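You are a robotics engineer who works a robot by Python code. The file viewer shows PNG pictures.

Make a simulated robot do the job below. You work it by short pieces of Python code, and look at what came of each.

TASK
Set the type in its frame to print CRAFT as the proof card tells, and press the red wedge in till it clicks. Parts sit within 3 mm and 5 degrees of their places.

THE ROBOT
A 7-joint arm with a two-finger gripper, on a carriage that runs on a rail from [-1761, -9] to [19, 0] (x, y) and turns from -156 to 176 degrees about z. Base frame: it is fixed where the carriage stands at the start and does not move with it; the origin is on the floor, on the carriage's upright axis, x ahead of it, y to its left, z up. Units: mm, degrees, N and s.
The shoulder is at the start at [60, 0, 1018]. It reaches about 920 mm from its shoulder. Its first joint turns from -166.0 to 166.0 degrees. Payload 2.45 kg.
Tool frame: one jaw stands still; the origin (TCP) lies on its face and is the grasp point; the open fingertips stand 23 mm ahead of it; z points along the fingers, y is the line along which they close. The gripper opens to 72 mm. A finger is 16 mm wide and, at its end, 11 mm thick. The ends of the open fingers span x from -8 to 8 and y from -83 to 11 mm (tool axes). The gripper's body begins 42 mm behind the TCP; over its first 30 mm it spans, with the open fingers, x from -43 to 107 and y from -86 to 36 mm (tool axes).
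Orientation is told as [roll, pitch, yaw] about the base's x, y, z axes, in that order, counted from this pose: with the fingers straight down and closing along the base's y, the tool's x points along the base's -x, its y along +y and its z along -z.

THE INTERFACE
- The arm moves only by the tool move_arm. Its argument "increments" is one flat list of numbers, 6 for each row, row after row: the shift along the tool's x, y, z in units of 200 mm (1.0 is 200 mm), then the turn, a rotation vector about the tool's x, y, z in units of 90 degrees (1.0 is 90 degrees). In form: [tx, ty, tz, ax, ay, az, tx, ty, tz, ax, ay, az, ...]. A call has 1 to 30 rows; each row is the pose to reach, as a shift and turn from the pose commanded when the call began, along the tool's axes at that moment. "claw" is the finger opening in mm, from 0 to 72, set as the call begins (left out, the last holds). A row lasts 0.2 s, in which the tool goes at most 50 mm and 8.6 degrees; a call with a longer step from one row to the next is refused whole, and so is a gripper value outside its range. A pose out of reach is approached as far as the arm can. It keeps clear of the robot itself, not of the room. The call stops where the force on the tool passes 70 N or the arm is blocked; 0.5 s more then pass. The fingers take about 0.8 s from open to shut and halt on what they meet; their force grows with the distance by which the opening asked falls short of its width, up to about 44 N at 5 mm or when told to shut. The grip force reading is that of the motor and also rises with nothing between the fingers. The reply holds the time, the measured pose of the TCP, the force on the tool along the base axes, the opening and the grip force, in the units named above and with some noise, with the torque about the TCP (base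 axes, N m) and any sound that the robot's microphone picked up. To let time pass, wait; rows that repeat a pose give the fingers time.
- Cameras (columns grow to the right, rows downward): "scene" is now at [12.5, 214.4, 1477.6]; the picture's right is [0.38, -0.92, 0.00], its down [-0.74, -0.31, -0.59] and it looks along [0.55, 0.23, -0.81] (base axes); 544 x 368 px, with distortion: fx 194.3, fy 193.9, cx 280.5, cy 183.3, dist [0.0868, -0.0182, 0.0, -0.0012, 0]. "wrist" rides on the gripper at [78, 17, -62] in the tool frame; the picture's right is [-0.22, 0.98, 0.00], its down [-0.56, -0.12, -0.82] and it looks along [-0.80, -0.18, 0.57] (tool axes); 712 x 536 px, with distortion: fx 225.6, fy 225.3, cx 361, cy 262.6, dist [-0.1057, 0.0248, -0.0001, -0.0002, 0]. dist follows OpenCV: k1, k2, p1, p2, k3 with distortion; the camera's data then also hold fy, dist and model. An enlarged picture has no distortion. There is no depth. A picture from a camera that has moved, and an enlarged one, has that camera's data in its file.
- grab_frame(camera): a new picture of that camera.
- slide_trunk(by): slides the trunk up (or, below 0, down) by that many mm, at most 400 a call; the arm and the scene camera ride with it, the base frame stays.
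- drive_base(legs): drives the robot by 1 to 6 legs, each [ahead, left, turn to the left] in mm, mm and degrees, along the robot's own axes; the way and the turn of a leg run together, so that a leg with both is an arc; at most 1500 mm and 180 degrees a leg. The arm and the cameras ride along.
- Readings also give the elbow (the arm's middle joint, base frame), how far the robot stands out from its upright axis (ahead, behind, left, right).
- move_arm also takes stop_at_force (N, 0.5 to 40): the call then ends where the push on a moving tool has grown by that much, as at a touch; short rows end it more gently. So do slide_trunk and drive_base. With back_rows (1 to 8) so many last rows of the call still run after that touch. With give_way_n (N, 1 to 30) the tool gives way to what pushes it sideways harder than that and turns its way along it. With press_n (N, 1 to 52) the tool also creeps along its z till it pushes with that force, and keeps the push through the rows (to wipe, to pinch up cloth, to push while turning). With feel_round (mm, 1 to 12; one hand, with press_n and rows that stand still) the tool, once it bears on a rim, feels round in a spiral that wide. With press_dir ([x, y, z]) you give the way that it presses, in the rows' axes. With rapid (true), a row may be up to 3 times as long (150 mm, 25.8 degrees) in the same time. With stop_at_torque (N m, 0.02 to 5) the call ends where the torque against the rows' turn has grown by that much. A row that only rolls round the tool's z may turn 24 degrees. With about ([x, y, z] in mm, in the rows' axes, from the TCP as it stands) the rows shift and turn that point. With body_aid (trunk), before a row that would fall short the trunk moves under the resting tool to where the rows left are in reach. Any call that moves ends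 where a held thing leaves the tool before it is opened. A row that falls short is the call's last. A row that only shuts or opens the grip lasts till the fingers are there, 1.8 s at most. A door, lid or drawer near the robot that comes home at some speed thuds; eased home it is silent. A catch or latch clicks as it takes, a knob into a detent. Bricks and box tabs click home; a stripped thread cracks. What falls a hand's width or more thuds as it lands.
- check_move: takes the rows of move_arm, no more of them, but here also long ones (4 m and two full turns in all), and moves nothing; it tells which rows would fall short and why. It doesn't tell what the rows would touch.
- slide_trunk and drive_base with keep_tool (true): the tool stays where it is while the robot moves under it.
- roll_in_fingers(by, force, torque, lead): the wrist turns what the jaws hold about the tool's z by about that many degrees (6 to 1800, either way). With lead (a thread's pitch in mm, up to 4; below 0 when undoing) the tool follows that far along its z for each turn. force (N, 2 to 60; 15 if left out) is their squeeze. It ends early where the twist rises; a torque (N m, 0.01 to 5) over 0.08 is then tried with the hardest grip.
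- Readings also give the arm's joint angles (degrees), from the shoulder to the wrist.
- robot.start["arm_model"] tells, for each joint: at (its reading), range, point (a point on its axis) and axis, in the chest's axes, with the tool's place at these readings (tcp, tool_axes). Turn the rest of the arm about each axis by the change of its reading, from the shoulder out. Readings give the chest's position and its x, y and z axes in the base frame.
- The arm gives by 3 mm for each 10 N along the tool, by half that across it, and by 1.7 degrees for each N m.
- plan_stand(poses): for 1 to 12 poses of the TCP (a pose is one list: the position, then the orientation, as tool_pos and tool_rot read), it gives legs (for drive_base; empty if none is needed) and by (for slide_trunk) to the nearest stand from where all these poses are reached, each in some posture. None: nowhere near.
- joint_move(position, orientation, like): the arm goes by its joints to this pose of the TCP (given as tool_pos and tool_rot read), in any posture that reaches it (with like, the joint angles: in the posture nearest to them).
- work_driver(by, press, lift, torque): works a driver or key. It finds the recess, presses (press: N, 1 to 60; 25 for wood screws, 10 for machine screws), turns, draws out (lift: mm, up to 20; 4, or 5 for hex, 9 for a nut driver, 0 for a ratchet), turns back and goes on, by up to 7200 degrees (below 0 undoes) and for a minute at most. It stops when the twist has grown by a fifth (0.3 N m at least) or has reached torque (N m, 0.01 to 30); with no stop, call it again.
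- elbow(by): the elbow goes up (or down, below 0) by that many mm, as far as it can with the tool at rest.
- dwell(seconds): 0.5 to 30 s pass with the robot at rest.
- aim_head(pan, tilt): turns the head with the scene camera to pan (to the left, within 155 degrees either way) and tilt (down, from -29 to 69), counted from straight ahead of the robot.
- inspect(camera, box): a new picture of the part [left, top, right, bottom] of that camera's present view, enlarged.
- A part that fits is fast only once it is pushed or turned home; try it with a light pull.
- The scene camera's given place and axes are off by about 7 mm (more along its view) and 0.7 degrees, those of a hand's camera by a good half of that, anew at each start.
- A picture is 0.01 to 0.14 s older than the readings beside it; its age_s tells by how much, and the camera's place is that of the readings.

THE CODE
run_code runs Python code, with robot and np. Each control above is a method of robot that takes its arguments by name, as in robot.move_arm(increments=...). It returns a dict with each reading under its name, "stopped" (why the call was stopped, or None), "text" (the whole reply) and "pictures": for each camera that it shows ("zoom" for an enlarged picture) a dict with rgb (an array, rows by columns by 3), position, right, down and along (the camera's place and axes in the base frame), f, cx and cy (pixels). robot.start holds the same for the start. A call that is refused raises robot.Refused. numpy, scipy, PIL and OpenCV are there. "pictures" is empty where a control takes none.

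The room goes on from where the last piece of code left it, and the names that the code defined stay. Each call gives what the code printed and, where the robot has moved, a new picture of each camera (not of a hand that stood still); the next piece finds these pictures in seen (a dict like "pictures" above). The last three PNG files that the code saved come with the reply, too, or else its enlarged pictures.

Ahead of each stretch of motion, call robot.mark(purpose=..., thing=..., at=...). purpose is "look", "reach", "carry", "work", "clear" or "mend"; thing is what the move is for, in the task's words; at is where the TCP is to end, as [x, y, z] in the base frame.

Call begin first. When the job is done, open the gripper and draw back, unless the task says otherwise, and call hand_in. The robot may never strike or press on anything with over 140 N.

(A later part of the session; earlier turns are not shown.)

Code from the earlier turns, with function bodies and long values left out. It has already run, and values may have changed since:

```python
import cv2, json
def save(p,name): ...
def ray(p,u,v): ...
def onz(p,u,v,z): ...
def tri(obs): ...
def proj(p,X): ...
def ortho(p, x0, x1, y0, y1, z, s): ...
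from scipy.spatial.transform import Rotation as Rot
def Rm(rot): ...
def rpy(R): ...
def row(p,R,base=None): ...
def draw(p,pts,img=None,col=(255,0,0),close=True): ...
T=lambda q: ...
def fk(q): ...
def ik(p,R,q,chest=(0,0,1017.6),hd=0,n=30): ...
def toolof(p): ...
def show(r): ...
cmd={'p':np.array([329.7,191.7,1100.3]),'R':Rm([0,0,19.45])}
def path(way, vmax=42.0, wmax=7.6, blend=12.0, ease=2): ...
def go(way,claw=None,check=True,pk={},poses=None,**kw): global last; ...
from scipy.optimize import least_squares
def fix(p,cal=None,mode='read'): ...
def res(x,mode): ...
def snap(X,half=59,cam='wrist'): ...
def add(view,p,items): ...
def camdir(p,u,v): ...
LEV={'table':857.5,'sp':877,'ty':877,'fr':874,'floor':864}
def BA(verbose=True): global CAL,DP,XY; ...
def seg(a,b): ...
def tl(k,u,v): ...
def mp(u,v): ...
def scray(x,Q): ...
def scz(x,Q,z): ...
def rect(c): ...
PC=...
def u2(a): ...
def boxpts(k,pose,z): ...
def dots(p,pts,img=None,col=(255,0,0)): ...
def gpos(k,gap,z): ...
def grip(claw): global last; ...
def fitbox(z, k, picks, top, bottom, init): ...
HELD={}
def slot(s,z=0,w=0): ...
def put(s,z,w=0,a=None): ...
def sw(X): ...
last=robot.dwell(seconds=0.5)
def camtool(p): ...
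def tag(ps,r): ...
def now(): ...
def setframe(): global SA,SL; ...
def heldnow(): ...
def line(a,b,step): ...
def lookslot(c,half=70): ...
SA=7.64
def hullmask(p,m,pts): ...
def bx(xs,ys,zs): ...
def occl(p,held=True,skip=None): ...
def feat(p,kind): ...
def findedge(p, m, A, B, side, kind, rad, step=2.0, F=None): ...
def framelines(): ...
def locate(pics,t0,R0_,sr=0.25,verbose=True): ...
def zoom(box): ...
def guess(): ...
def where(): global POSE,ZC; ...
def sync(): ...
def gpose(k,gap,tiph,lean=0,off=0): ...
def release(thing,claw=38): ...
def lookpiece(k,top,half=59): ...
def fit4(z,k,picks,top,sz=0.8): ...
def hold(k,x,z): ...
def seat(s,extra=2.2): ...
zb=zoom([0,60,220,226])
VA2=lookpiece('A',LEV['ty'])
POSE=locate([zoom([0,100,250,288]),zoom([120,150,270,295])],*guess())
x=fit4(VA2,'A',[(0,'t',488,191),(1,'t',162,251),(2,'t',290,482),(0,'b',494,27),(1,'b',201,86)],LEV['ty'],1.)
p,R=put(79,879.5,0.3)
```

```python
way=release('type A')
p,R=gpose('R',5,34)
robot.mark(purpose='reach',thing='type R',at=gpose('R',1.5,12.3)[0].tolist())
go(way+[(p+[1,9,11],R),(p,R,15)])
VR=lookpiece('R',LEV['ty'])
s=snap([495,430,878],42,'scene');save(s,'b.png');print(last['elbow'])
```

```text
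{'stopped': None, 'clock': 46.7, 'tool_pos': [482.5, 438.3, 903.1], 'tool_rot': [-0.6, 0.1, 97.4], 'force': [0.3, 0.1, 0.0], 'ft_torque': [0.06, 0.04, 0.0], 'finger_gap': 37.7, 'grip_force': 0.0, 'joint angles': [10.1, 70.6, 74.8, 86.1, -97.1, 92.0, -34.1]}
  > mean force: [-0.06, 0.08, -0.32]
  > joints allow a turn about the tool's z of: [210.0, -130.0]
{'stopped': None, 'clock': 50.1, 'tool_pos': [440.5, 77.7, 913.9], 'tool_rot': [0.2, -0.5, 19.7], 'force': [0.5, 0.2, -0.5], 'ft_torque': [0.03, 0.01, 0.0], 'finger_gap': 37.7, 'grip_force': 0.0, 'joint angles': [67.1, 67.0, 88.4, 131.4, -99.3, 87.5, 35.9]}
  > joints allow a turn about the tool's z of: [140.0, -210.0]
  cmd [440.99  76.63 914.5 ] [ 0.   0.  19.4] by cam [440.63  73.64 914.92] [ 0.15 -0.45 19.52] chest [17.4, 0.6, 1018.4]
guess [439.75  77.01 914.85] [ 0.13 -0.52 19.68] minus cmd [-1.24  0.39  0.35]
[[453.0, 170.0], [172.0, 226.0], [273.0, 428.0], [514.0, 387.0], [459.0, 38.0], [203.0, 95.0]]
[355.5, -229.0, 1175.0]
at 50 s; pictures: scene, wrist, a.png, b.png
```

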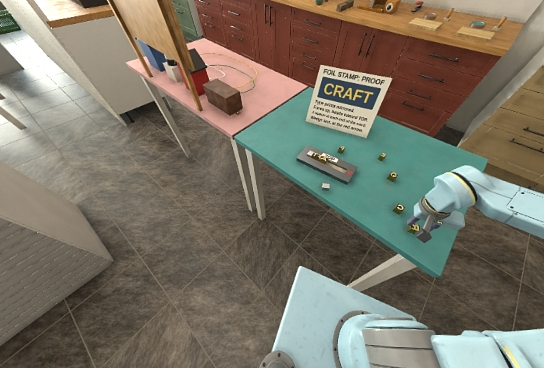

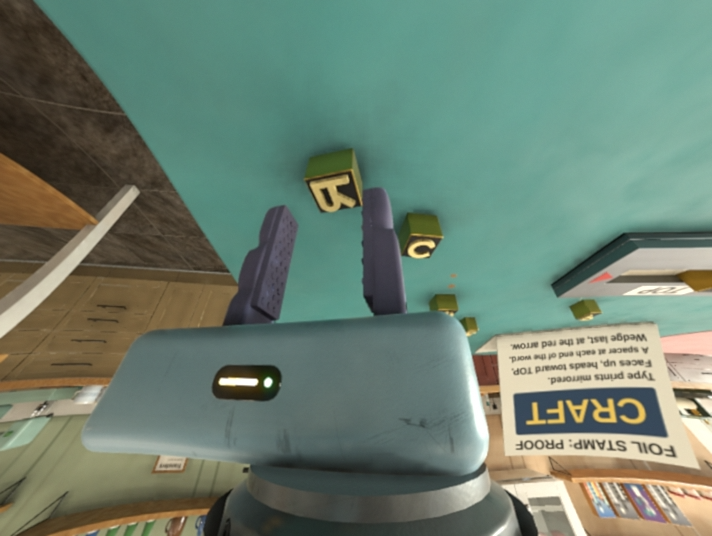

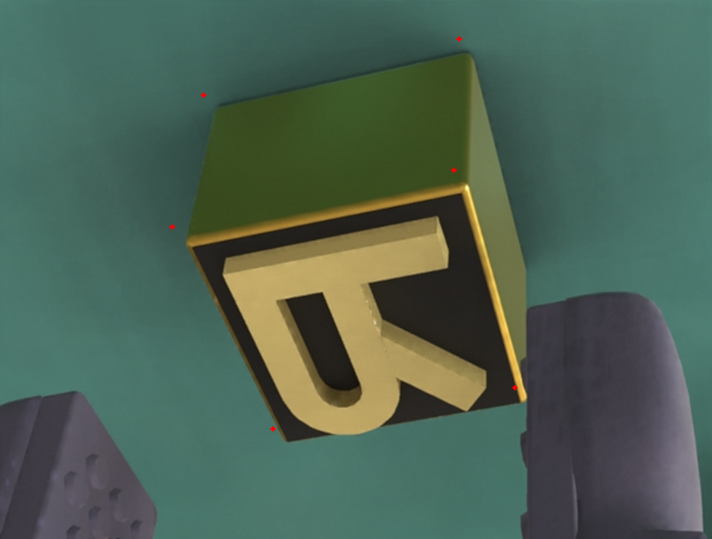

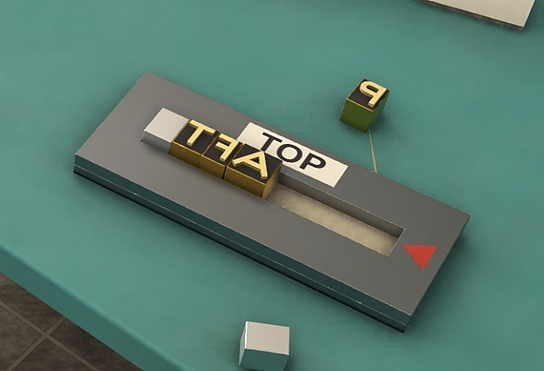

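```python
pk=[(0,'t',469,183),(1,'t',186,242),(2,'t',287,443),(3,'t',527,401),(0,'b',471,52),(1,'b',216,108)]
fit4(VR,'R',pk,LEV['ty'],10);x=fit4(VR,'R',pk,LEV['ty'],.8)
assert np.hypot(x[0]-PC['R'][0],x[1]-PC['R'][1])<4 and abs(x[3])<2
cmd['R']=VR['tR'].copy();PC['R']=list(x[:3])
p,R=gpose('R',1.5,12.3+x[3])
go([(p,R,12)]);grip(22)
VR2=lookpiece('R',LEV['ty'])
```

```text
R fit [447.2   61.42 -70.29   1.34] px [-0.8  1.5 -0.2  0.2 -1.2 -1.1  1.4 -0.9  1.1 -0.6 -0.2  0.6  0.2]
R fit [447.34  61.41 -70.29   1.14] px [-1.   1.5  0.1  0.1 -1.1 -1.5  1.1 -1.3  0.9 -0.3  0.1  0.8  2.1]
{'stopped': None, 'clock': 51.3, 'tool_pos': [440.9, 75.3, 893.6], 'tool_rot': [-0.1, -0.1, 19.8], 'force': [0.1, 0.1, 0.1], 'ft_torque': [-0.03, 0.01, 0.03], 'finger_gap': 37.7, 'grip_force': 0.2, 'joint angles': [66.1, 68.3, 85.3, 131.8, -101.4, 86.1, 37.5]}
  > joints allow a turn about the tool's z of: [140.0, -210.0]
  cmd [442.59  74.66 893.94] [ 0.    0.   19.71] by cam [440.41  72.3  893.32] [-0.05  0.13 19.58] chest [17.4, 0.7, 1018.4]
{'stopped': None, 'clock': 52.0, 'tool_pos': [441.0, 75.3, 893.6], 'tool_rot': [-0.1, -0.1, 19.8], 'force': [-0.5, -0.6, 0.0], 'ft_torque': [0.0, -0.01, 0.01], 'finger_gap': 24.7, 'grip_force': 25.3, 'joint angles': [66.2, 68.3, 85.3, 131.8, -101.4, 86.1, 37.4]}
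  > mean force: [-0.05, 0.13, 0.06]
  > joints allow a turn about the tool's z of: [140.0, -210.0]
guess [439.94  75.1  893.9 ] [-0.12 -0.04 19.77] minus cmd [-2.65  0.44 -0.04]
[[478.0, 152.0], [153.0, 210.0], [267.0, 414.0], [541.0, 373.0], [481.0, -13.0], [190.0, 46.0]]
at 52 s; pictures: scene, wrist, a.png
```

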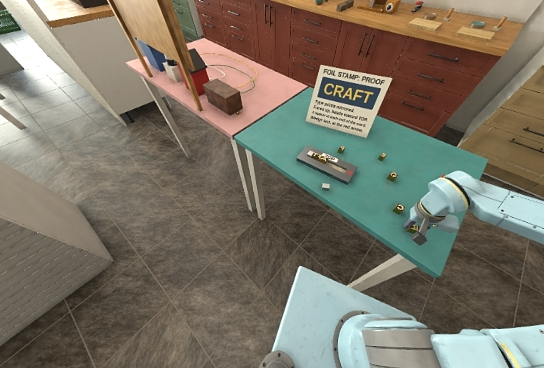

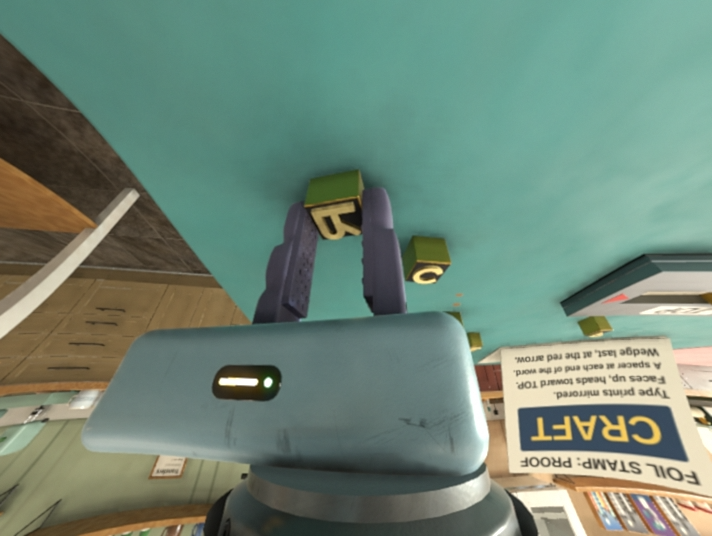

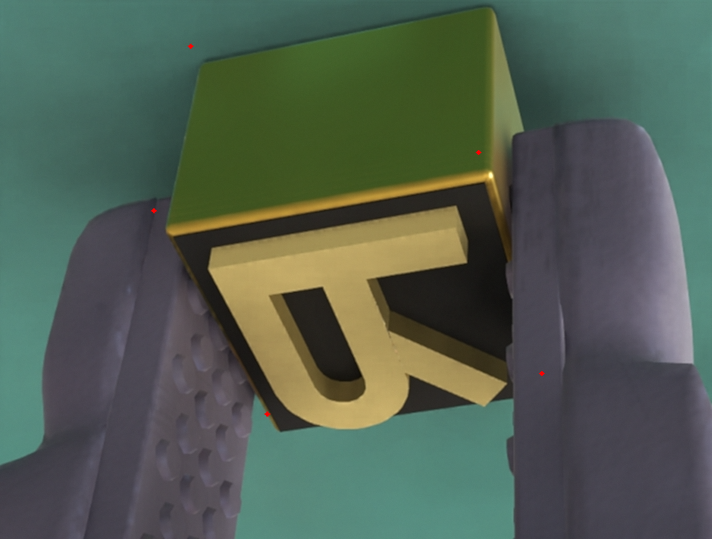

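```python
x=fit4(VR2,'R',[(0,'t',492,173),(1,'t',165,229),(2,'t',278,433),(0,'b',493,5),(1,'b',200,63)],LEV['ty'],2.5);hold('R',x,VR2)
assert abs(HELD['p'][1]+13.25)<.4 and 34<HELD['p'][2]<37
robot.mark(purpose='carry',thing='type R',at=put(99.6,864.8)[0].tolist())
p,R=put(105.5,879.5+x[3]*.5,0.3)
go([(cmd['p']+[0,3,40],cmd['R'],28),(put(114,896,-1)[0],R),(p,R,14)])
c=where()
```

```text
R fit [447.67  62.47 -70.25   1.72] px [-0.1 -0.2 -0.2  1.7 -0.9 -1.4  0.6 -0.5  0.5  0.2  1. ]
in hand [ -0.63 -13.12  34.75] yaw -0.017516239824516333
{'stopped': None, 'clock': 55.5, 'tool_pos': [490.3, 407.6, 913.4], 'tool_rot': [0.0, 0.1, 97.3], 'force': [-0.2, 0.5, -0.8], 'ft_torque': [0.02, -0.01, -0.01], 'finger_gap': 24.7, 'grip_force': 25.0, 'joint angles': [14.9, 69.2, 76.2, 89.9, -96.0, 92.2, -35.2]}
  > joints allow a turn about the tool's z of: [210.0, -130.0]
  cmd [490.04 408.37 915.08] [-0.12 -0.04 97.64] by cam [493.05 408.07 912.5 ] [ 0.08  0.11 97.18] chest [17.5, 0.7, 1018.1]
located [491.55 407.67 911.8 ] [ 0.11 -0.12 97.22] shift [ 1.36  0.34 -1.59] {'far': (76, -0.02, 0.07), 'near': (109, -0.01, 0.05), 'left': (19, 0.1, 0.05), 'ln': (4, -0.02, 0.04), 'lf': (9, -0.06, 0.01), 'll': (9, -0.24, 0.02), 'lr': (22, -0.07, 0.15)}
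held: s,w [106.44   1.56] z 877.03 rpy [0.08 0.23 7.22]
at 55 s; pictures: scene, wrist, a.png
```

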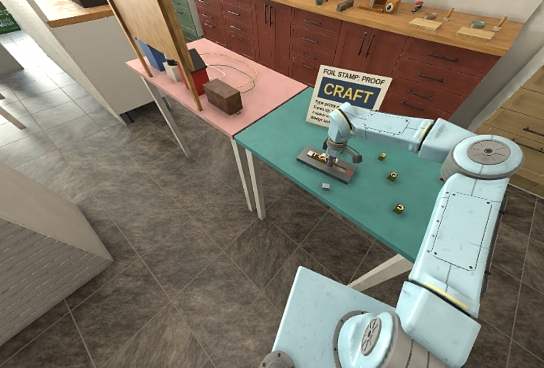

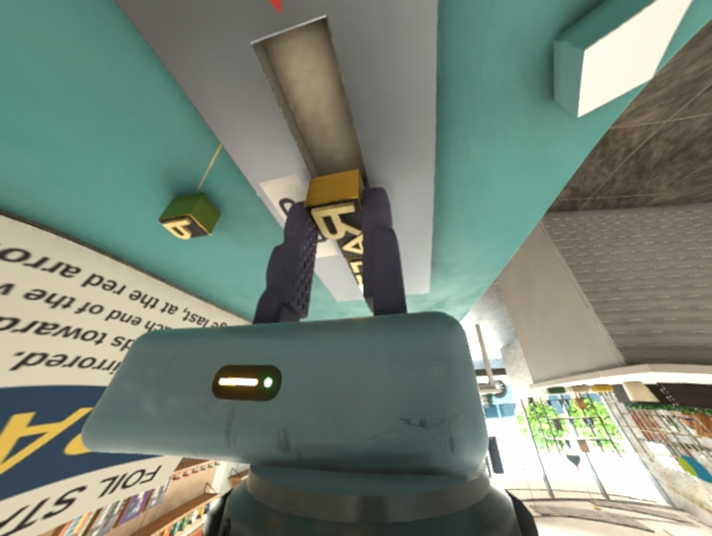

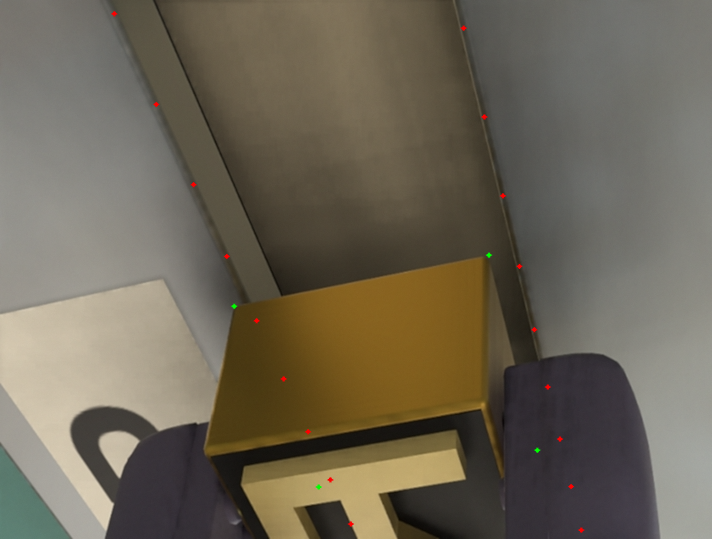

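```python
def seat(s,extra=2.8):
    sync();c=POSE[0]+POSE[1]@HELD['p']
    a=put(s+extra,min(c[2],LEV['fr']+2.0),0.1);b=put(s+0.7,LEV['floor']+2.0,0.1);e=put(s,LEV['floor']+0.1,0.1)
    go(None,poses=[a]+line(a,b,2.6)+[e],stop_at_force=5);return where()
c=seat(99.4,3.2)
```

```text
{'stopped': None, 'clock': 57.2, 'tool_pos': [487.7, 413.6, 901.2], 'tool_rot': [0.0, 0.1, 97.7], 'force': [0.0, -3.4, 1.9], 'ft_torque': [-0.03, -0.02, -0.05], 'finger_gap': 24.7, 'grip_force': 24.7, 'joint angles': [13.8, 70.0, 75.3, 89.7, -96.4, 91.2, -34.4]}
  > joints allow a turn about the tool's z of: [210.0, -130.0]
  cmd [489.03 414.39 899.62] [-0.12 -0.04 97.64] by cam [490.81 414.55 899.77] [ 0.23  0.16 97.52] chest [17.5, 0.5, 1018.1]
located [488.57 413.99 900.64] [ 0.09  0.01 97.59] shift [ 0.8   0.43 -0.29] {'far': (67, -0.01, 0.02), 'near': (102, -0.0, 0.02), 'ln': (6, 0.03, 0.02), 'lf': (14, -0.03, 0.0), 'll': (3, -0.25, 0.01), 'lr': (22, -0.01, 0.03)}
held: s,w [99.78 -0.54] z 865.87 rpy [-0.05  0.21  7.59]
at 57 s; pictures: scene, wrist, a.png
```

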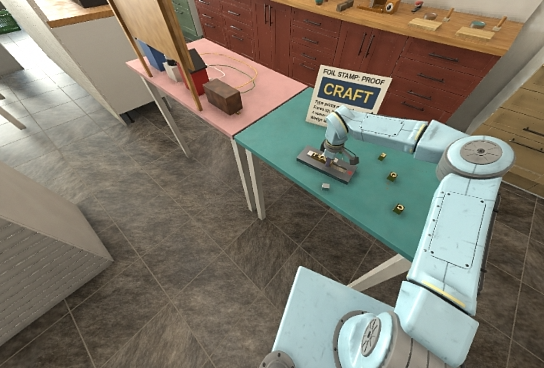

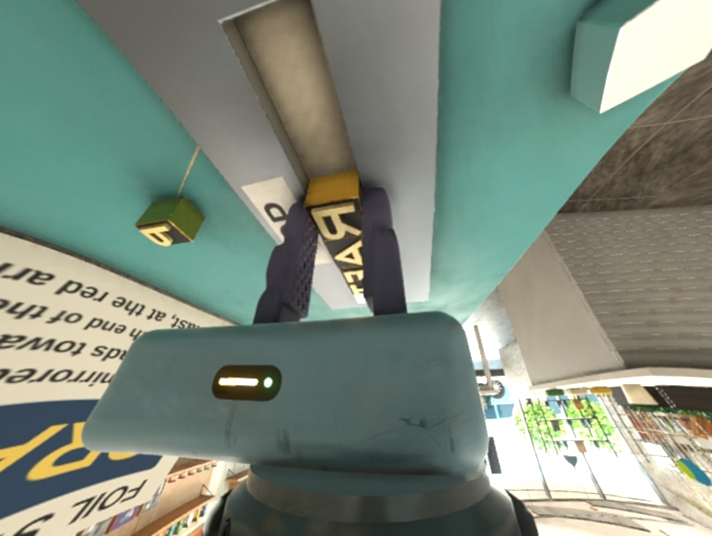

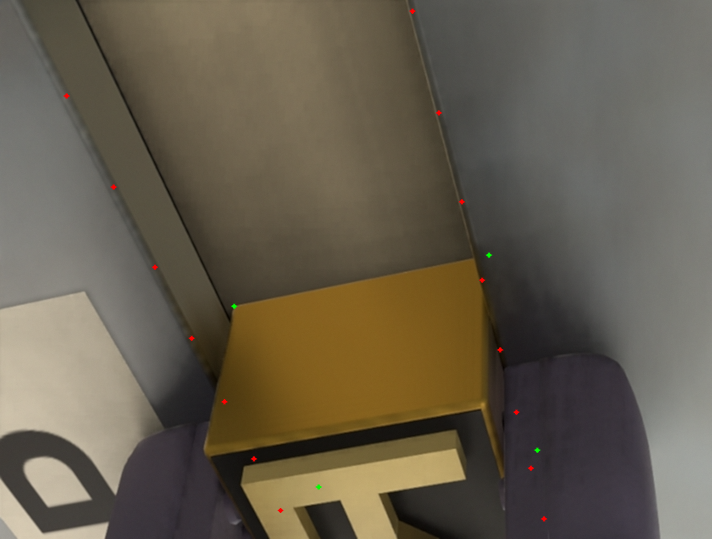

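```python
way=release('type R')
p,R=gpose('C',5,34)
robot.mark(purpose='reach',thing='type C',at=gpose('C',1.5,12.3)[0].tolist())
go(way+[(p+[0,9,11],R),(p,R,15)])
VC=lookpiece('C',LEV['ty'])
s=snap([495,430,878],42,'scene');save(s,'b.png');print(last['elbow'])
```

```text
{'stopped': None, 'clock': 58.2, 'tool_pos': [486.8, 414.8, 902.3], 'tool_rot': [0.0, 0.0, 97.8], 'force': [0.3, -0.9, 0.3], 'ft_torque': [-0.01, -0.01, 0.0], 'finger_gap': 37.5, 'grip_force': 0.0, 'joint angles': [13.8, 70.0, 75.3, 89.5, -96.3, 91.1, -34.6]}
  > mean force: [0.11, -0.46, -0.43]
  > joints allow a turn about the tool's z of: [210.0, -130.0]
{'stopped': None, 'clock': 60.8, 'tool_pos': [468.2, 122.9, 917.0], 'tool_rot': [-0.2, 0.0, 90.6], 'force': [-0.8, 0.4, 0.4], 'ft_torque': [0.02, -0.01, 0.02], 'finger_gap': 37.5, 'grip_force': 0.1, 'joint angles': [58.1, 64.0, 84.0, 124.2, -95.5, 84.4, -33.9]}
  > joints allow a turn about the tool's z of: [210.0, -130.0]
  cmd [469.27 122.24 914.5 ] [ 0.    0.   90.05] by cam [471.73 123.11 915.62] [ 0.01  0.18 90.47] chest [17.5, 0.6, 1018.3]
guess [468.43 122.68 916.75] [-0.14  0.04 90.61] minus cmd [-0.84  0.43  2.25]
[[465.0, 199.0], [186.0, 253.0], [280.0, 446.0], [521.0, 406.0], [471.0, 70.0], [218.0, 123.0]]
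[385.3, -176.9, 1191.3]
at 61 s; pictures: scene, wrist, a.png, b.png
```

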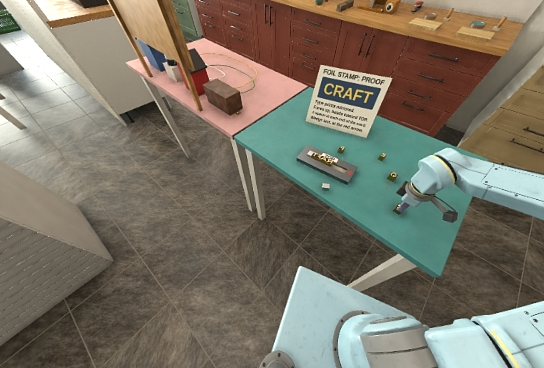

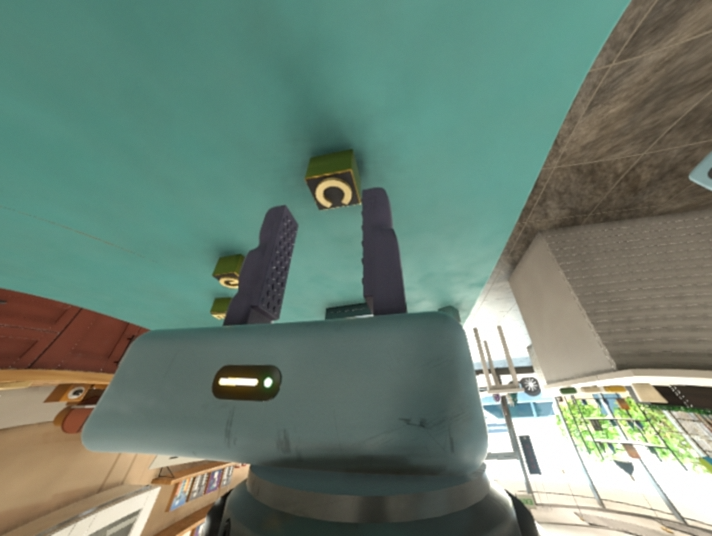

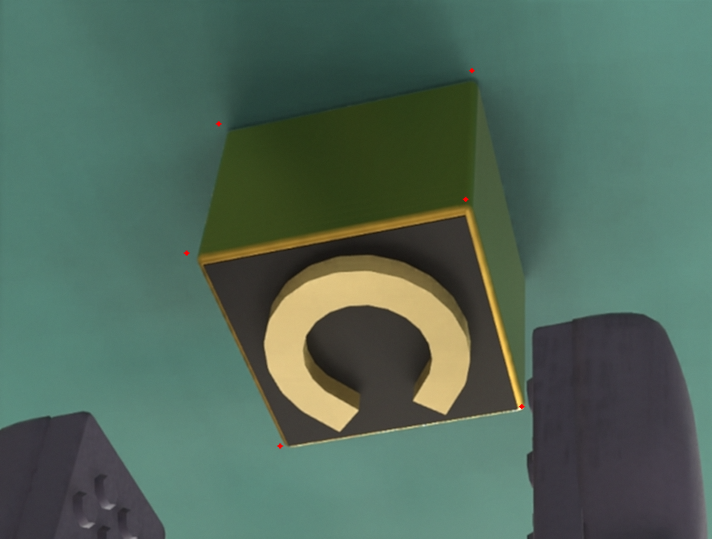

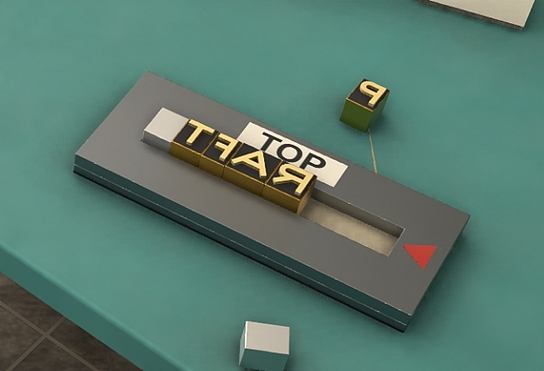

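```python
pk=[(0,'t',471,204),(1,'t',197,259),(2,'t',286,448),(3,'t',524,409),(0,'b',477,78),(1,'b',228,130)]
fit4(VC,'C',pk,LEV['ty'],10);x=fit4(VC,'C',pk,LEV['ty'],.8)
assert np.hypot(x[0]-PC['C'][0],x[1]-PC['C'][1])<4 and abs(x[3])<2.6
cmd['R']=VC['tR'].copy();PC['C']=list(x[:3])
p,R=gpose('C',1.5,12.5+x[3])
go([(p,R,12)]);grip(22)
VC2=lookpiece('C',LEV['ty'])
```

```text
C fit [486.76 123.76  -0.03  -1.31] px [ 0.   1.5 -0.6 -1.2  0.9 -0.7  1.2 -0.2 -0.4  0.3 -0.9  0.1 -0.2]
C fit [486.7  123.62  -0.02  -1.09] px [ 0.3  1.5 -1.  -1.1  0.8 -0.3  1.5  0.1 -0.2 -0.  -1.2 -0.  -2. ]
{'stopped': None, 'clock': 61.9, 'tool_pos': [472.7, 125.9, 894.5], 'tool_rot': [-0.1, 0.1, 89.8], 'force': [-0.2, 0.3, -0.2], 'ft_torque': [0.05, 0.0, 0.01], 'finger_gap': 37.5, 'grip_force': 0.0, 'joint angles': [56.7, 65.7, 81.0, 124.0, -97.7, 82.7, -31.4]}
  > joints allow a turn about the tool's z of: [210.0, -140.0]
  cmd [472.62 123.63 891.91] [ 0.    0.   89.98] by cam [476.01 126.67 894.4 ] [ 0.1   0.25 89.45] chest [17.4, 0.7, 1018.3]
{'stopped': None, 'clock': 62.6, 'tool_pos': [472.9, 125.9, 894.4], 'tool_rot': [-0.1, 0.1, 89.8], 'force': [-0.1, 0.0, -0.1], 'ft_torque': [0.02, 0.0, -0.01], 'finger_gap': 25.0, 'grip_force': 24.6, 'joint angles': [56.7, 65.7, 81.0, 124.0, -97.7, 82.7, -31.4]}
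  > mean force: [-0.18, -0.04, 0.03]
  > joints allow a turn about the tool's z of: [210.0, -140.0]
guess [473.01 125.99 894.79] [-0.05  0.12 89.7 ] minus cmd [0.39 2.36 2.88]
[[476.0, 240.0], [152.0, 299.0], [262.0, 490.0], [538.0, 449.0], [479.0, 74.0], [189.0, 133.0]]
at 63 s; pictures: scene, wrist, a.png
```

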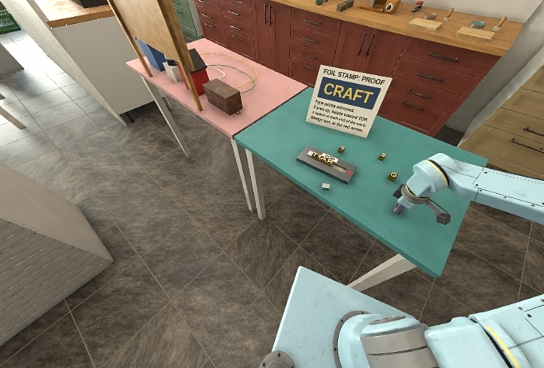

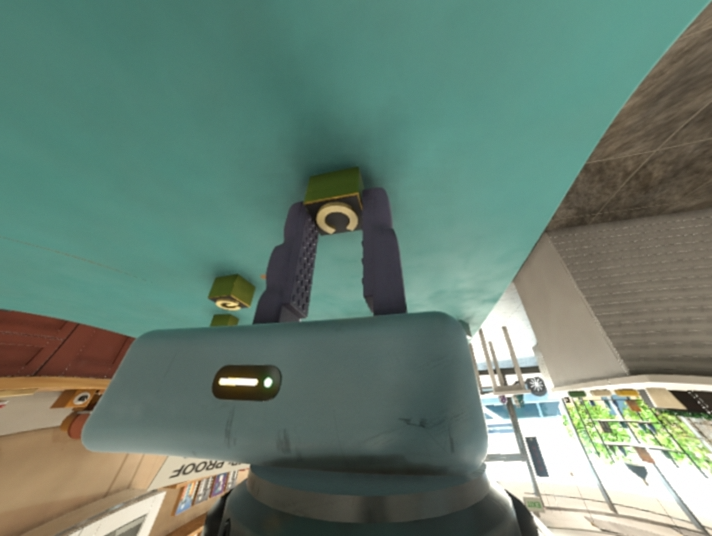

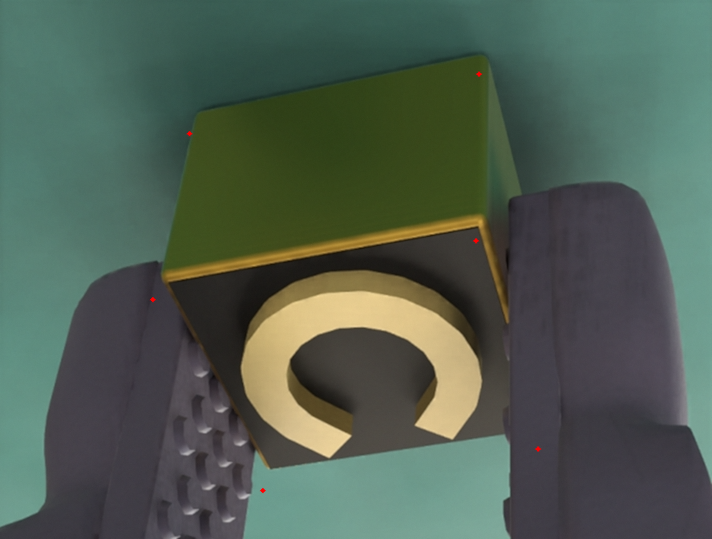

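```python
x=fit4(VC2,'C',[(0,'t',484,214),(1,'t',161,274),(2,'t',269,470),(0,'b',488,52),(1,'b',196,112)],LEV['ty'],2.5);hold('C',x,VC2)
assert abs(HELD['p'][1]+13.25)<.4 and 34<HELD['p'][2]<37.5
robot.mark(purpose='carry',thing='type C',at=put(123.1,864.8)[0].tolist())
p,R=put(129.5,879.5+x[3]*.5,0.)
go([(cmd['p']+[0,3,40],cmd['R'],28),(put(138,896,-1)[0],R),(p,R,14)])
c=where()
```

```text
C fit [485.84 122.73  -0.12  -1.48] px [ 0.7  1.1 -0.2  0.7  0.1 -0.4 -1.3 -0.8  0.6 -0.8 -0.9]
in hand [  0.75 -13.19  35.91] yaw 0.18072095951362144
{'stopped': None, 'clock': 65.3, 'tool_pos': [493.4, 388.2, 915.1], 'tool_rot': [-0.1, 0.0, 97.1], 'force': [1.2, 0.5, -1.4], 'ft_torque': [0.04, 0.02, 0.0], 'finger_gap': 25.0, 'grip_force': 24.8, 'joint angles': [17.7, 68.3, 76.3, 92.3, -95.5, 91.1, -35.2]}
  > joints allow a turn about the tool's z of: [210.0, -130.0]
  cmd [492.7  386.01 914.65] [-0.05  0.12 97.64] by cam [498.76 389.31 914.99] [-0.01  0.13 96.95] chest [17.5, 0.7, 1018.9]
located [496.53 387.9  914.05] [-0.23 -0.06 96.99] shift [ 1.94 -0.35 -1.44] {'far': (81, -0.04, 0.03), 'right': (15, 0.1, 0.1), 'near': (119, -0.02, 0.03), 'll': (20, -0.17, 0.03)}
held: s,w [128.17   4.15] z 878.19 rpy [ 0.18 -0.17  6.99]
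at 65 s; pictures: scene, wrist, a.png
```

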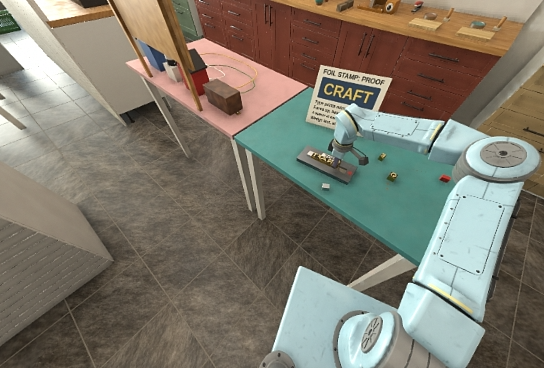

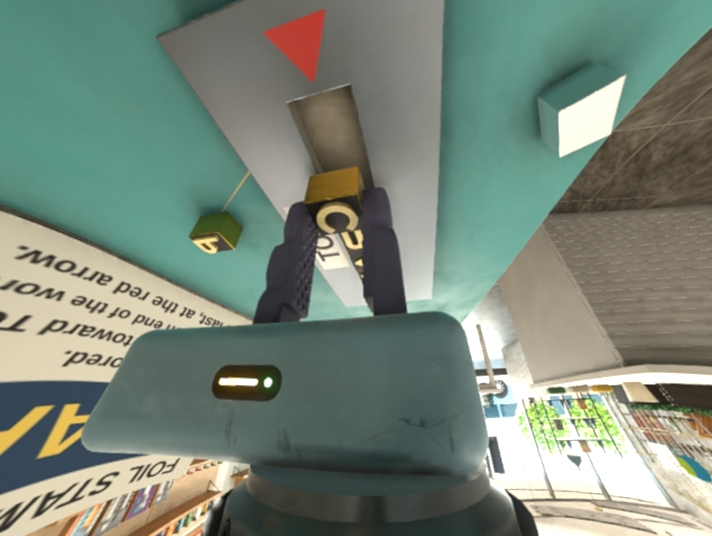

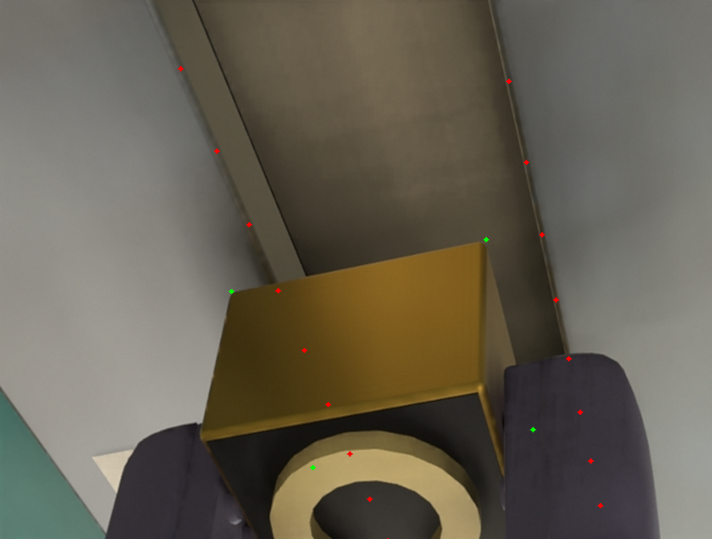

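```python
zc=zoom([240,0,400,120]);zc['tp'],zc['tR']=POSE
def redcorners(z):
    a=z['rgb'].astype(float);m=((a[...,0]-a[...,1])>60).astype(np.uint8)
    cn=max(cv2.findContours(m,cv2.RETR_EXTERNAL,cv2.CHAIN_APPROX_NONE)[0],key=cv2.contourArea)
    return [sw(onz(fix(z),u,v,LEV['fr'])) for u,v in cv2.minEnclosingTriangle(cn.astype(np.float32))[1].reshape(3,2)]
print(redcorners(zc),[sw(onz(fix(zb),u,v,875)) for u,v in((141,191),(212,117))])
sync();go(None,poses=[put(126.3,877,0.1)]);c=where()
if abs(sw(c)[1])<1.2: c=seat(122.9,2.8)
```

```text
[array([194.48, -10.96]), array([194.5 ,  11.25]), array([176.22,   0.16])] [array([176.05,   0.02]), array([194.02, -10.95])]
{'stopped': None, 'clock': 65.9, 'tool_pos': [490.1, 387.8, 914.0], 'tool_rot': [0.0, 0.6, 98.1], 'force': [-0.4, 0.0, -0.9], 'ft_torque': [0.0, 0.02, -0.03], 'finger_gap': 25.0, 'grip_force': 24.9, 'joint angles': [17.2, 68.1, 75.9, 92.7, -95.4, 91.4, -35.6]}
  > joints allow a turn about the tool's z of: [210.0, -130.0]
  cmd [492.37 389.2  912.89] [-0.05  0.12 97.64] by cam [493.07 390.47 914.1 ] [ 0.11  0.77 97.94] chest [17.6, 0.6, 1018.9]
located [491.64 389.05 912.87] [-0.01  0.63 98.02] shift [ 1.53  0.43 -1.62] {'far': (77, -0.02, 0.03), 'right': (12, 0.08, 0.08), 'near': (116, -0.01, 0.03), 'lf': (1, -0.02, 0.0), 'll': (13, -0.21, 0.01), 'lr': (3, -0.09, 0.02)}
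held: s,w [126.58  -0.66] z 876.98 rpy [-0.5   0.04  8.01]
{'stopped': None, 'clock': 67.6, 'tool_pos': [490.0, 391.5, 903.2], 'tool_rot': [-0.2, 0.0, 97.6], 'force': [0.8, 0.0, -1.2], 'ft_torque': [-0.02, -0.02, 0.02], 'finger_gap': 25.0, 'grip_force': 24.5, 'joint angles': [17.1, 69.1, 75.5, 93.1, -95.9, 89.7, -33.8]}
  > joints allow a turn about the tool's z of: [210.0, -130.0]
  cmd [491.92 392.56 900.79] [-0.05  0.12 97.64] by cam [492.93 392.03 903.16] [-0.12  0.04 97.55] chest [17.6, 0.7, 1018.9]
located [491.41 391.44 902.  ] [-0.2  -0.08 97.54] shift [ 1.43  0.19 -1.61] {'far': (68, -0.01, 0.04), 'right': (8, 0.04, 0.08), 'near': (106, -0.01, 0.03), 'lf': (2, -0.0, 0.01), 'll': (12, -0.16, 0.02), 'lr': (5, -0.14, 0.19)}
held: s,w [123.84  -0.46] z 866.14 rpy [ 0.2  -0.15  7.54]
at 68 s; pictures: scene, wrist, a.png
```

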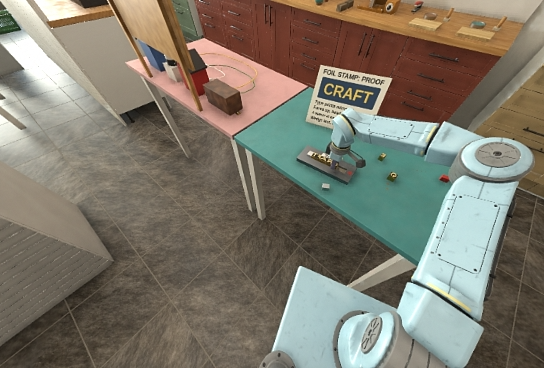

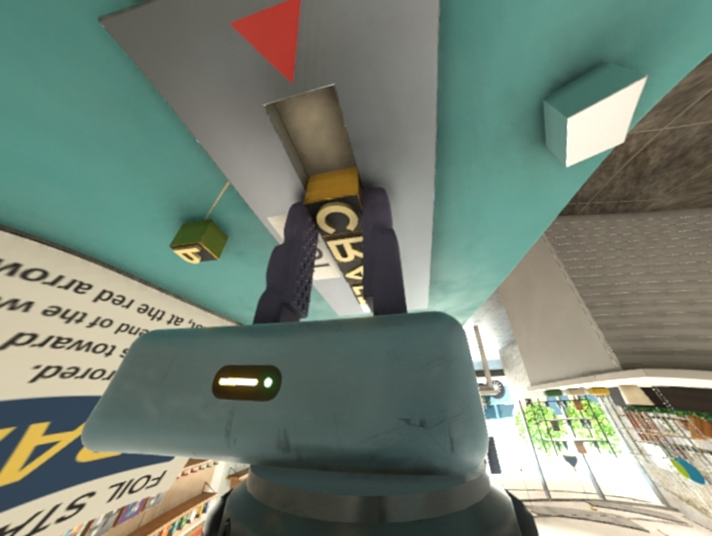

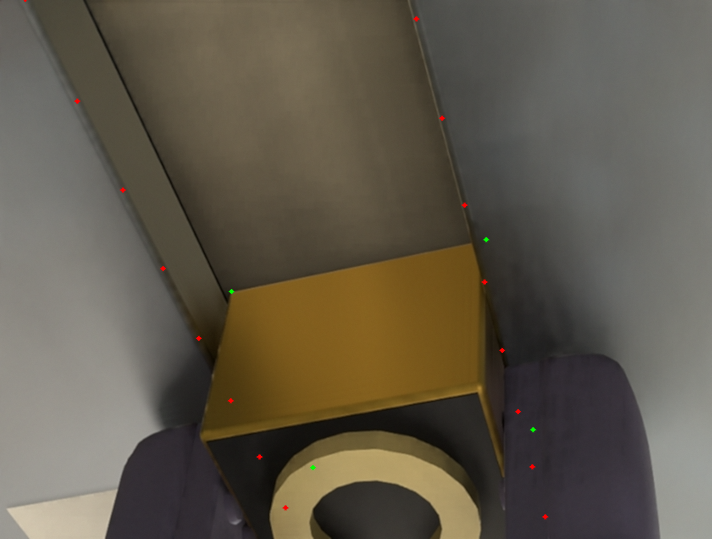

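```python
fl0=framelines
def framelines():
    z=LEV['fr'];es,ew=u2(SA-90),u2(SA);a,b,c=slot(176.15,z,.05),slot(194.3,z,-11),slot(194.3,z,11.1)
    return fl0()+[('ar1',a,b,ew,'red'),('ar2',a,c,-ew,'red'),('ar3',b,c,-es,'red')]
def locate(pics,t0,R0_,sr=0.25,verbose=True):
    x=np.zeros(6)
    def pose(x): return t0+x[:3],Rot.from_rotvec(x[3:],degrees=True).as_matrix()@R0_
    for rad in(3.5,1.6,.8):
        E=[]
        for z in pics:
            z['tp'],z['tR']=pose(x);p=fix(z);m=occl(p);Fs={k:feat(p,k) for k in('green','bright','red')}
            for nm,A,B,side,kind in framelines():
                e=findedge(p,m,A,B,side,kind,rad,F=Fs[kind],step=1 if nm in('ll','lr','ar1','ar2','ar3') else 2)
                if e: E.append((z,nm)+tuple(np.array([q[i] for q in e]) for i in range(4)))
        def parts(x):
            t,R=pose(x);return [((proj(fix({**z,'tp':t,'tR':R}),Q)-uv)*nv).sum(1)*k for z,nm,Q,uv,nv,k in E]
        s=least_squares(lambda x:np.r_[np.concatenate(parts(x))/.5,x[:3]/3,x[3:]/sr],x,loss='soft_l1',f_scale=.6);x=s.x
    for z in pics: z['tp'],z['tR']=pose(x)
    if verbose:
        d={}
        for e,r in zip(E,parts(x)): d.setdefault(e[1],[]).extend(r)
        print('located',pose(x)[0],rpy(pose(x)[1]),'shift',x[:3],{k:(len(v),round(float(np.median(v)),2),round(float(np.std(v)),2)) for k,v in d.items()})
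    return pose(x)
go(None,poses=[put(122.6,864.4,0.1)],stop_at_force=5);c=where()
assert not last['stopped'] or abs(last['force'][2])<12
way=release('type C')
p,R=gpose('S2',5,33)
robot.mark(purpose='reach',thing='second spacer',at=gpose('S2',1.5,12.3)[0].tolist())
go(way+[(p+[6,1,11],R),(p,R,15)])
VS=lookpiece('S2',LEV['sp'])
s=snap([495,430,878],42,'scene');save(s,'b.png');print(last['elbow'])
```

```text
{'stopped': None, 'clock': 68.4, 'tool_pos': [488.1, 391.9, 903.3], 'tool_rot': [-0.2, 0.0, 97.6], 'force': [1.5, -0.1, -0.6], 'ft_torque': [-0.01, 0.02, 0.02], 'finger_gap': 25.0, 'grip_force': 25.0, 'joint angles': [17.0, 69.2, 75.4, 93.0, -95.9, 89.7, -33.9]}
  > joints allow a turn about the tool's z of: [210.0, -130.0]
  cmd [491.88 392.86 900.29] [-0.05  0.12 97.64] by cam [492.24 392.82 902.05] [-0.1   0.12 97.4 ] chest [17.5, 0.7, 1018.9]
located [491.17 392.17 901.  ] [-0.37 -0.05 97.49] shift [ 2.49  0.32 -2.1 ] {'far': (66, 0.01, 0.03), 'right': (7, 0.38, 0.02), 'ar1': (40, -0.0, 0.02), 'ar2': (30, 0.04, 0.01), 'ar3': (14, 0.21, 0.02), 'near': (104, -0.02, 0.04), 'lf': (3, -0.05, 0.03), 'll': (12, -0.09, 0.02), 'lr': (5, -0.34, 0.05)}
held: s,w [123.12  -0.5 ] z 865.18 rpy [ 0.17 -0.32  7.49]
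{'stopped': None, 'clock': 68.9, 'tool_pos': [487.9, 391.9, 903.3], 'tool_rot': [-0.1, 0.0, 97.6], 'force': [0.1, 0.4, -0.1], 'ft_torque': [-0.04, 0.02, 0.03], 'finger_gap': 37.7, 'grip_force': 0.0, 'joint angles': [17.0, 69.2, 75.4, 93.0, -95.9, 89.7, -33.9]}
  > mean force: [-0.15, 0.0, -0.12]
  > joints allow a turn about the tool's z of: [210.0, -130.0]
{'stopped': None, 'clock': 72.0, 'tool_pos': [385.7, 376.4, 915.0], 'tool_rot': [0.0, 0.3, 32.6], 'force': [0.2, 0.0, 0.2], 'ft_torque': [0.0, 0.04, -0.01], 'finger_gap': 37.7, 'grip_force': 0.2, 'joint angles': [18.8, 68.4, 83.0, 111.0, -98.4, 90.9, 48.6]}
  > joints allow a turn about the tool's z of: [160.0, -220.0]
  cmd [387.83 376.51 913.5 ] [ 0.   0.  32.4] by cam [389.09 375.32 914.31] [ 0.25  0.5  32.49] chest [16.8, 1.5, 1015.8]
guess [386.31 376.99 915.1 ] [ 0.08  0.35 32.62] minus cmd [-1.53  0.48  1.6 ]
[[477.0, 198.0], [201.0, 253.0], [283.0, 421.0], [527.0, 379.0], [482.0, 77.0], [230.0, 131.0]]
[452.4, 62.3, 1162.7]
at 72 s; pictures: scene, wrist, a.png, b.png
```

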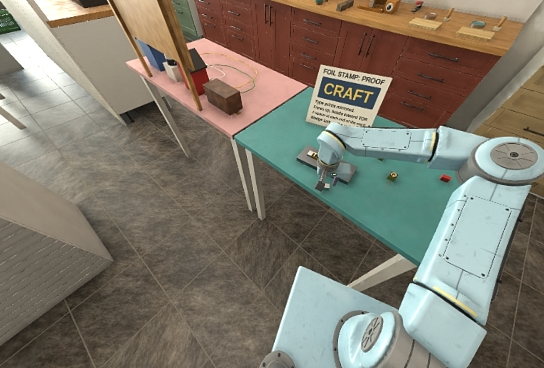

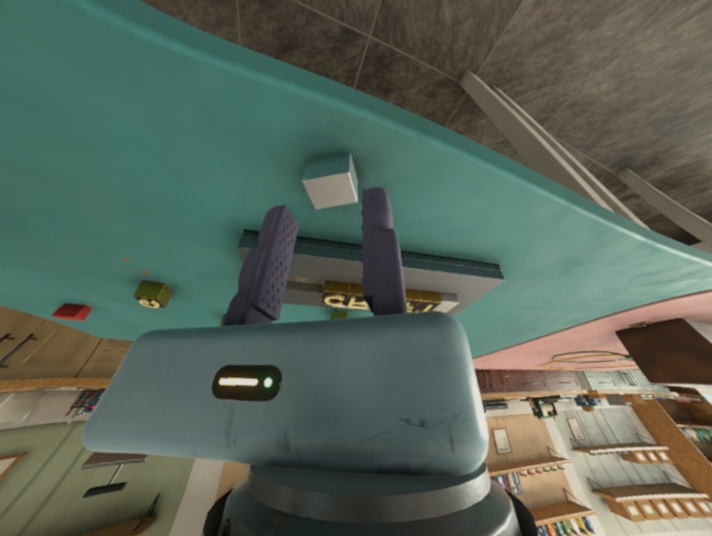

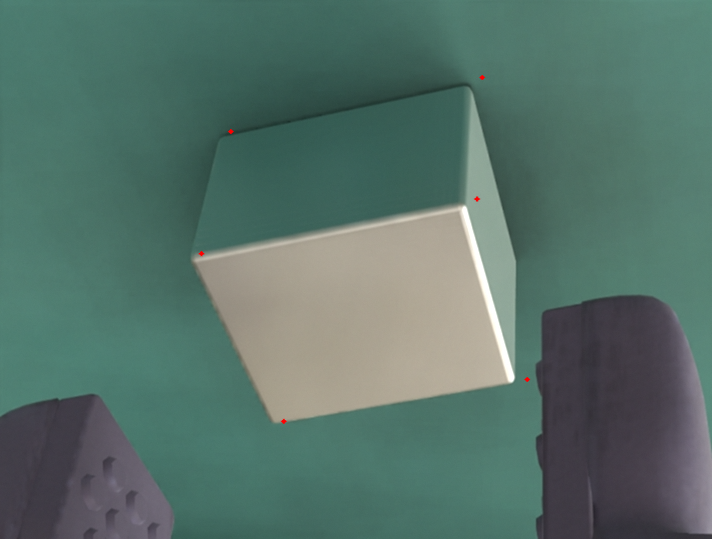

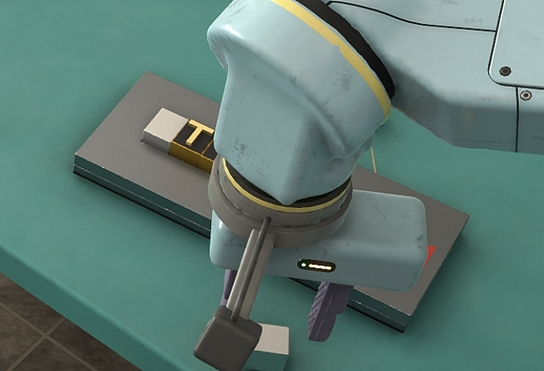

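```python
pk=[(0,'t',466,204),(1,'t',190,258),(2,'t',274,424),(3,'t',515,382),(0,'b',471,84),(1,'b',219,138)]
fit4(VS,'S2',pk,LEV['sp'],10);x=fit4(VS,'S2',pk,LEV['sp'],.8)
assert np.hypot(x[0]-PC['S2'][0],x[1]-PC['S2'][1])<4 and abs(x[3])<2.6
cmd['R']=VS['tR'].copy();PC['S2']=list(x[:3])
p,R=gpose('S2',1.5,12.4+x[3],0,0.4)
go([(p,R,12)]);grip(22)
VS2=lookpiece('S2',LEV['sp'])
```

```text
S2 fit [398.28 360.87 -57.65  -0.23] px [-1.8  0.4  0.7  0.3 -0.4  0.5  0.5  1.2 -0.6 -0.9  1.8 -1.5 -0. ]
S2 fit [398.26 360.87 -57.65  -0.19] px [-1.8  0.4  0.6  0.3 -0.4  0.6  0.5  1.2 -0.5 -1.   1.7 -1.6 -0.3]
{'stopped': None, 'clock': 73.0, 'tool_pos': [388.5, 372.2, 894.6], 'tool_rot': [0.1, -0.2, 32.1], 'force': [0.1, -0.4, 0.0], 'ft_torque': [-0.01, -0.01, 0.02], 'finger_gap': 37.7, 'grip_force': 0.0, 'joint angles': [19.2, 69.8, 81.2, 112.4, -100.3, 88.6, 50.8]}
  > joints allow a turn about the tool's z of: [160.0, -220.0]
  cmd [390.39 372.55 892.71] [ 0.    0.   32.35] by cam [391.33 370.31 893.4 ] [ 0.43 -0.06 31.96] chest [16.9, 1.4, 1015.8]
{'stopped': None, 'clock': 73.7, 'tool_pos': [388.4, 372.2, 894.7], 'tool_rot': [0.2, -0.3, 32.2], 'force': [-0.7, 0.2, -0.4], 'ft_torque': [0.01, 0.01, 0.0], 'finger_gap': 24.6, 'grip_force': 20.2, 'joint angles': [19.2, 69.8, 81.2, 112.4, -100.3, 88.6, 50.9]}
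  > mean force: [0.34, -0.31, -0.01]
  > joints allow a turn about the tool's z of: [160.0, -220.0]
guess [388.79 372.39 894.51] [ 0.26 -0.24 32.15] minus cmd [-1.6  -0.16  1.79]
[[483.0, 199.0], [165.0, 257.0], [260.0, 423.0], [536.0, 379.0], [484.0, 41.0], [197.0, 100.0]]
at 74 s; pictures: scene, wrist, a.png
```

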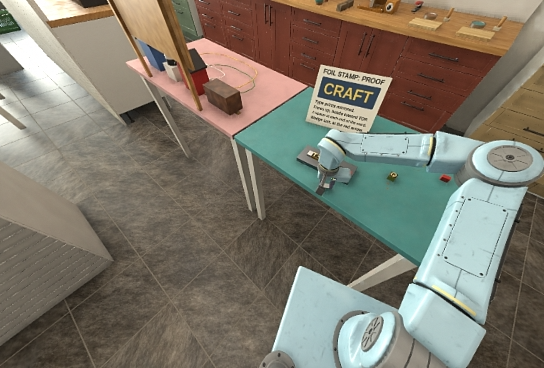

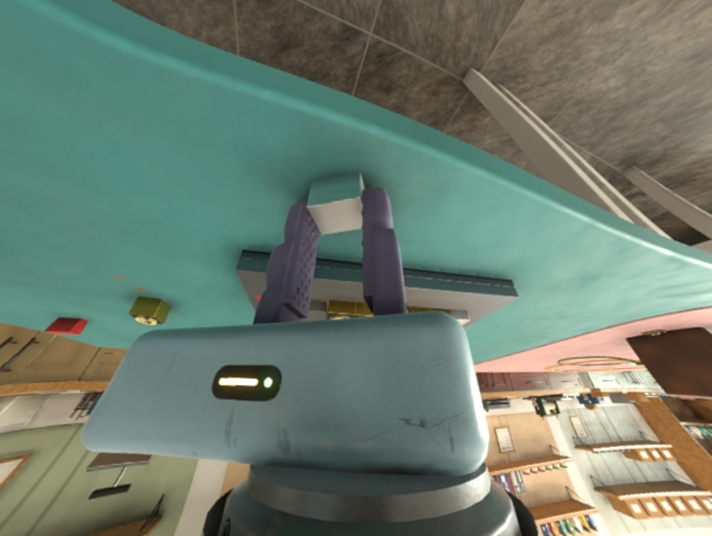

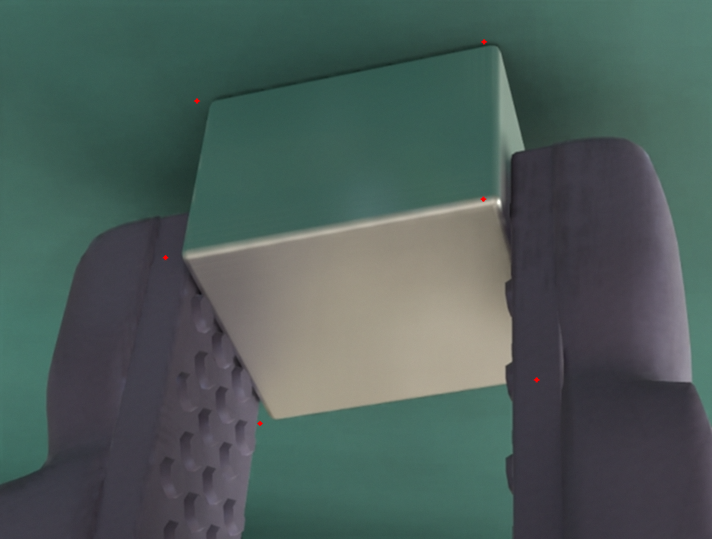

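```python
x=fit4(VS2,'S2',[(0,'t',499,200),(1,'t',181,255),(2,'t',272,420),(0,'b',498,43),(1,'b',210,101)],LEV['sp'],1.5);hold('S2',x,VS2)
assert abs(HELD['p'][1]+13.25)<.4 and 34<HELD['p'][2]<37.5
robot.mark(purpose='carry',thing='second spacer',at=put(144.4,864.8)[0].tolist())
p,R=put(150,879.3,0.)
go([(cmd['p']+[2,0,34],cmd['R'],28),(put(154,894,-6)[0],R),(p,R,14)])
c=where()
```

```text
S2 fit [398.34 362.02 -58.1   -0.56] px [-0.4 -0.5  0.3  0.5 -0.5  1.  -0.3  0.2  1.  -1.2 -0.6]
in hand [ -0.98 -13.31  35.72] yaw -0.2544957048265104
{'stopped': None, 'clock': 76.9, 'tool_pos': [493.6, 363.6, 916.5], 'tool_rot': [0.5, -0.4, 97.8], 'force': [-0.7, 0.7, 0.0], 'ft_torque': [0.0, 0.02, 0.02], 'finger_gap': 24.6, 'grip_force': 20.4, 'joint angles': [21.4, 67.8, 77.2, 95.9, -94.8, 90.1, -35.5]}
  > joints allow a turn about the tool's z of: [210.0, -130.0]
  cmd [495.76 363.77 915.07] [ 0.26 -0.24 97.64] by cam [497.08 364.7  916.16] [ 0.56 -0.28 97.61] chest [18.1, 0.4, 1018.5]
located [495.22 364.45 915.14] [ 0.1  -0.45 97.51] shift [ 1.36  0.82 -1.64] {'far': (69, 0.01, 0.05), 'right': (59, 0.03, 0.06), 'ar2': (49, 0.06, 0.02), 'ar3': (39, 0.08, 0.01), 'near': (118, -0.02, 0.03), 'ar1': (28, 0.02, 0.02), 'lf': (4, -0.08, 0.03), 'll': (19, -0.09, 0.03)}
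held: s,w [149.15  -0.34] z 879.41 rpy [ 0.22 -0.16  7.51]
at 77 s; pictures: scene, wrist, a.png
```

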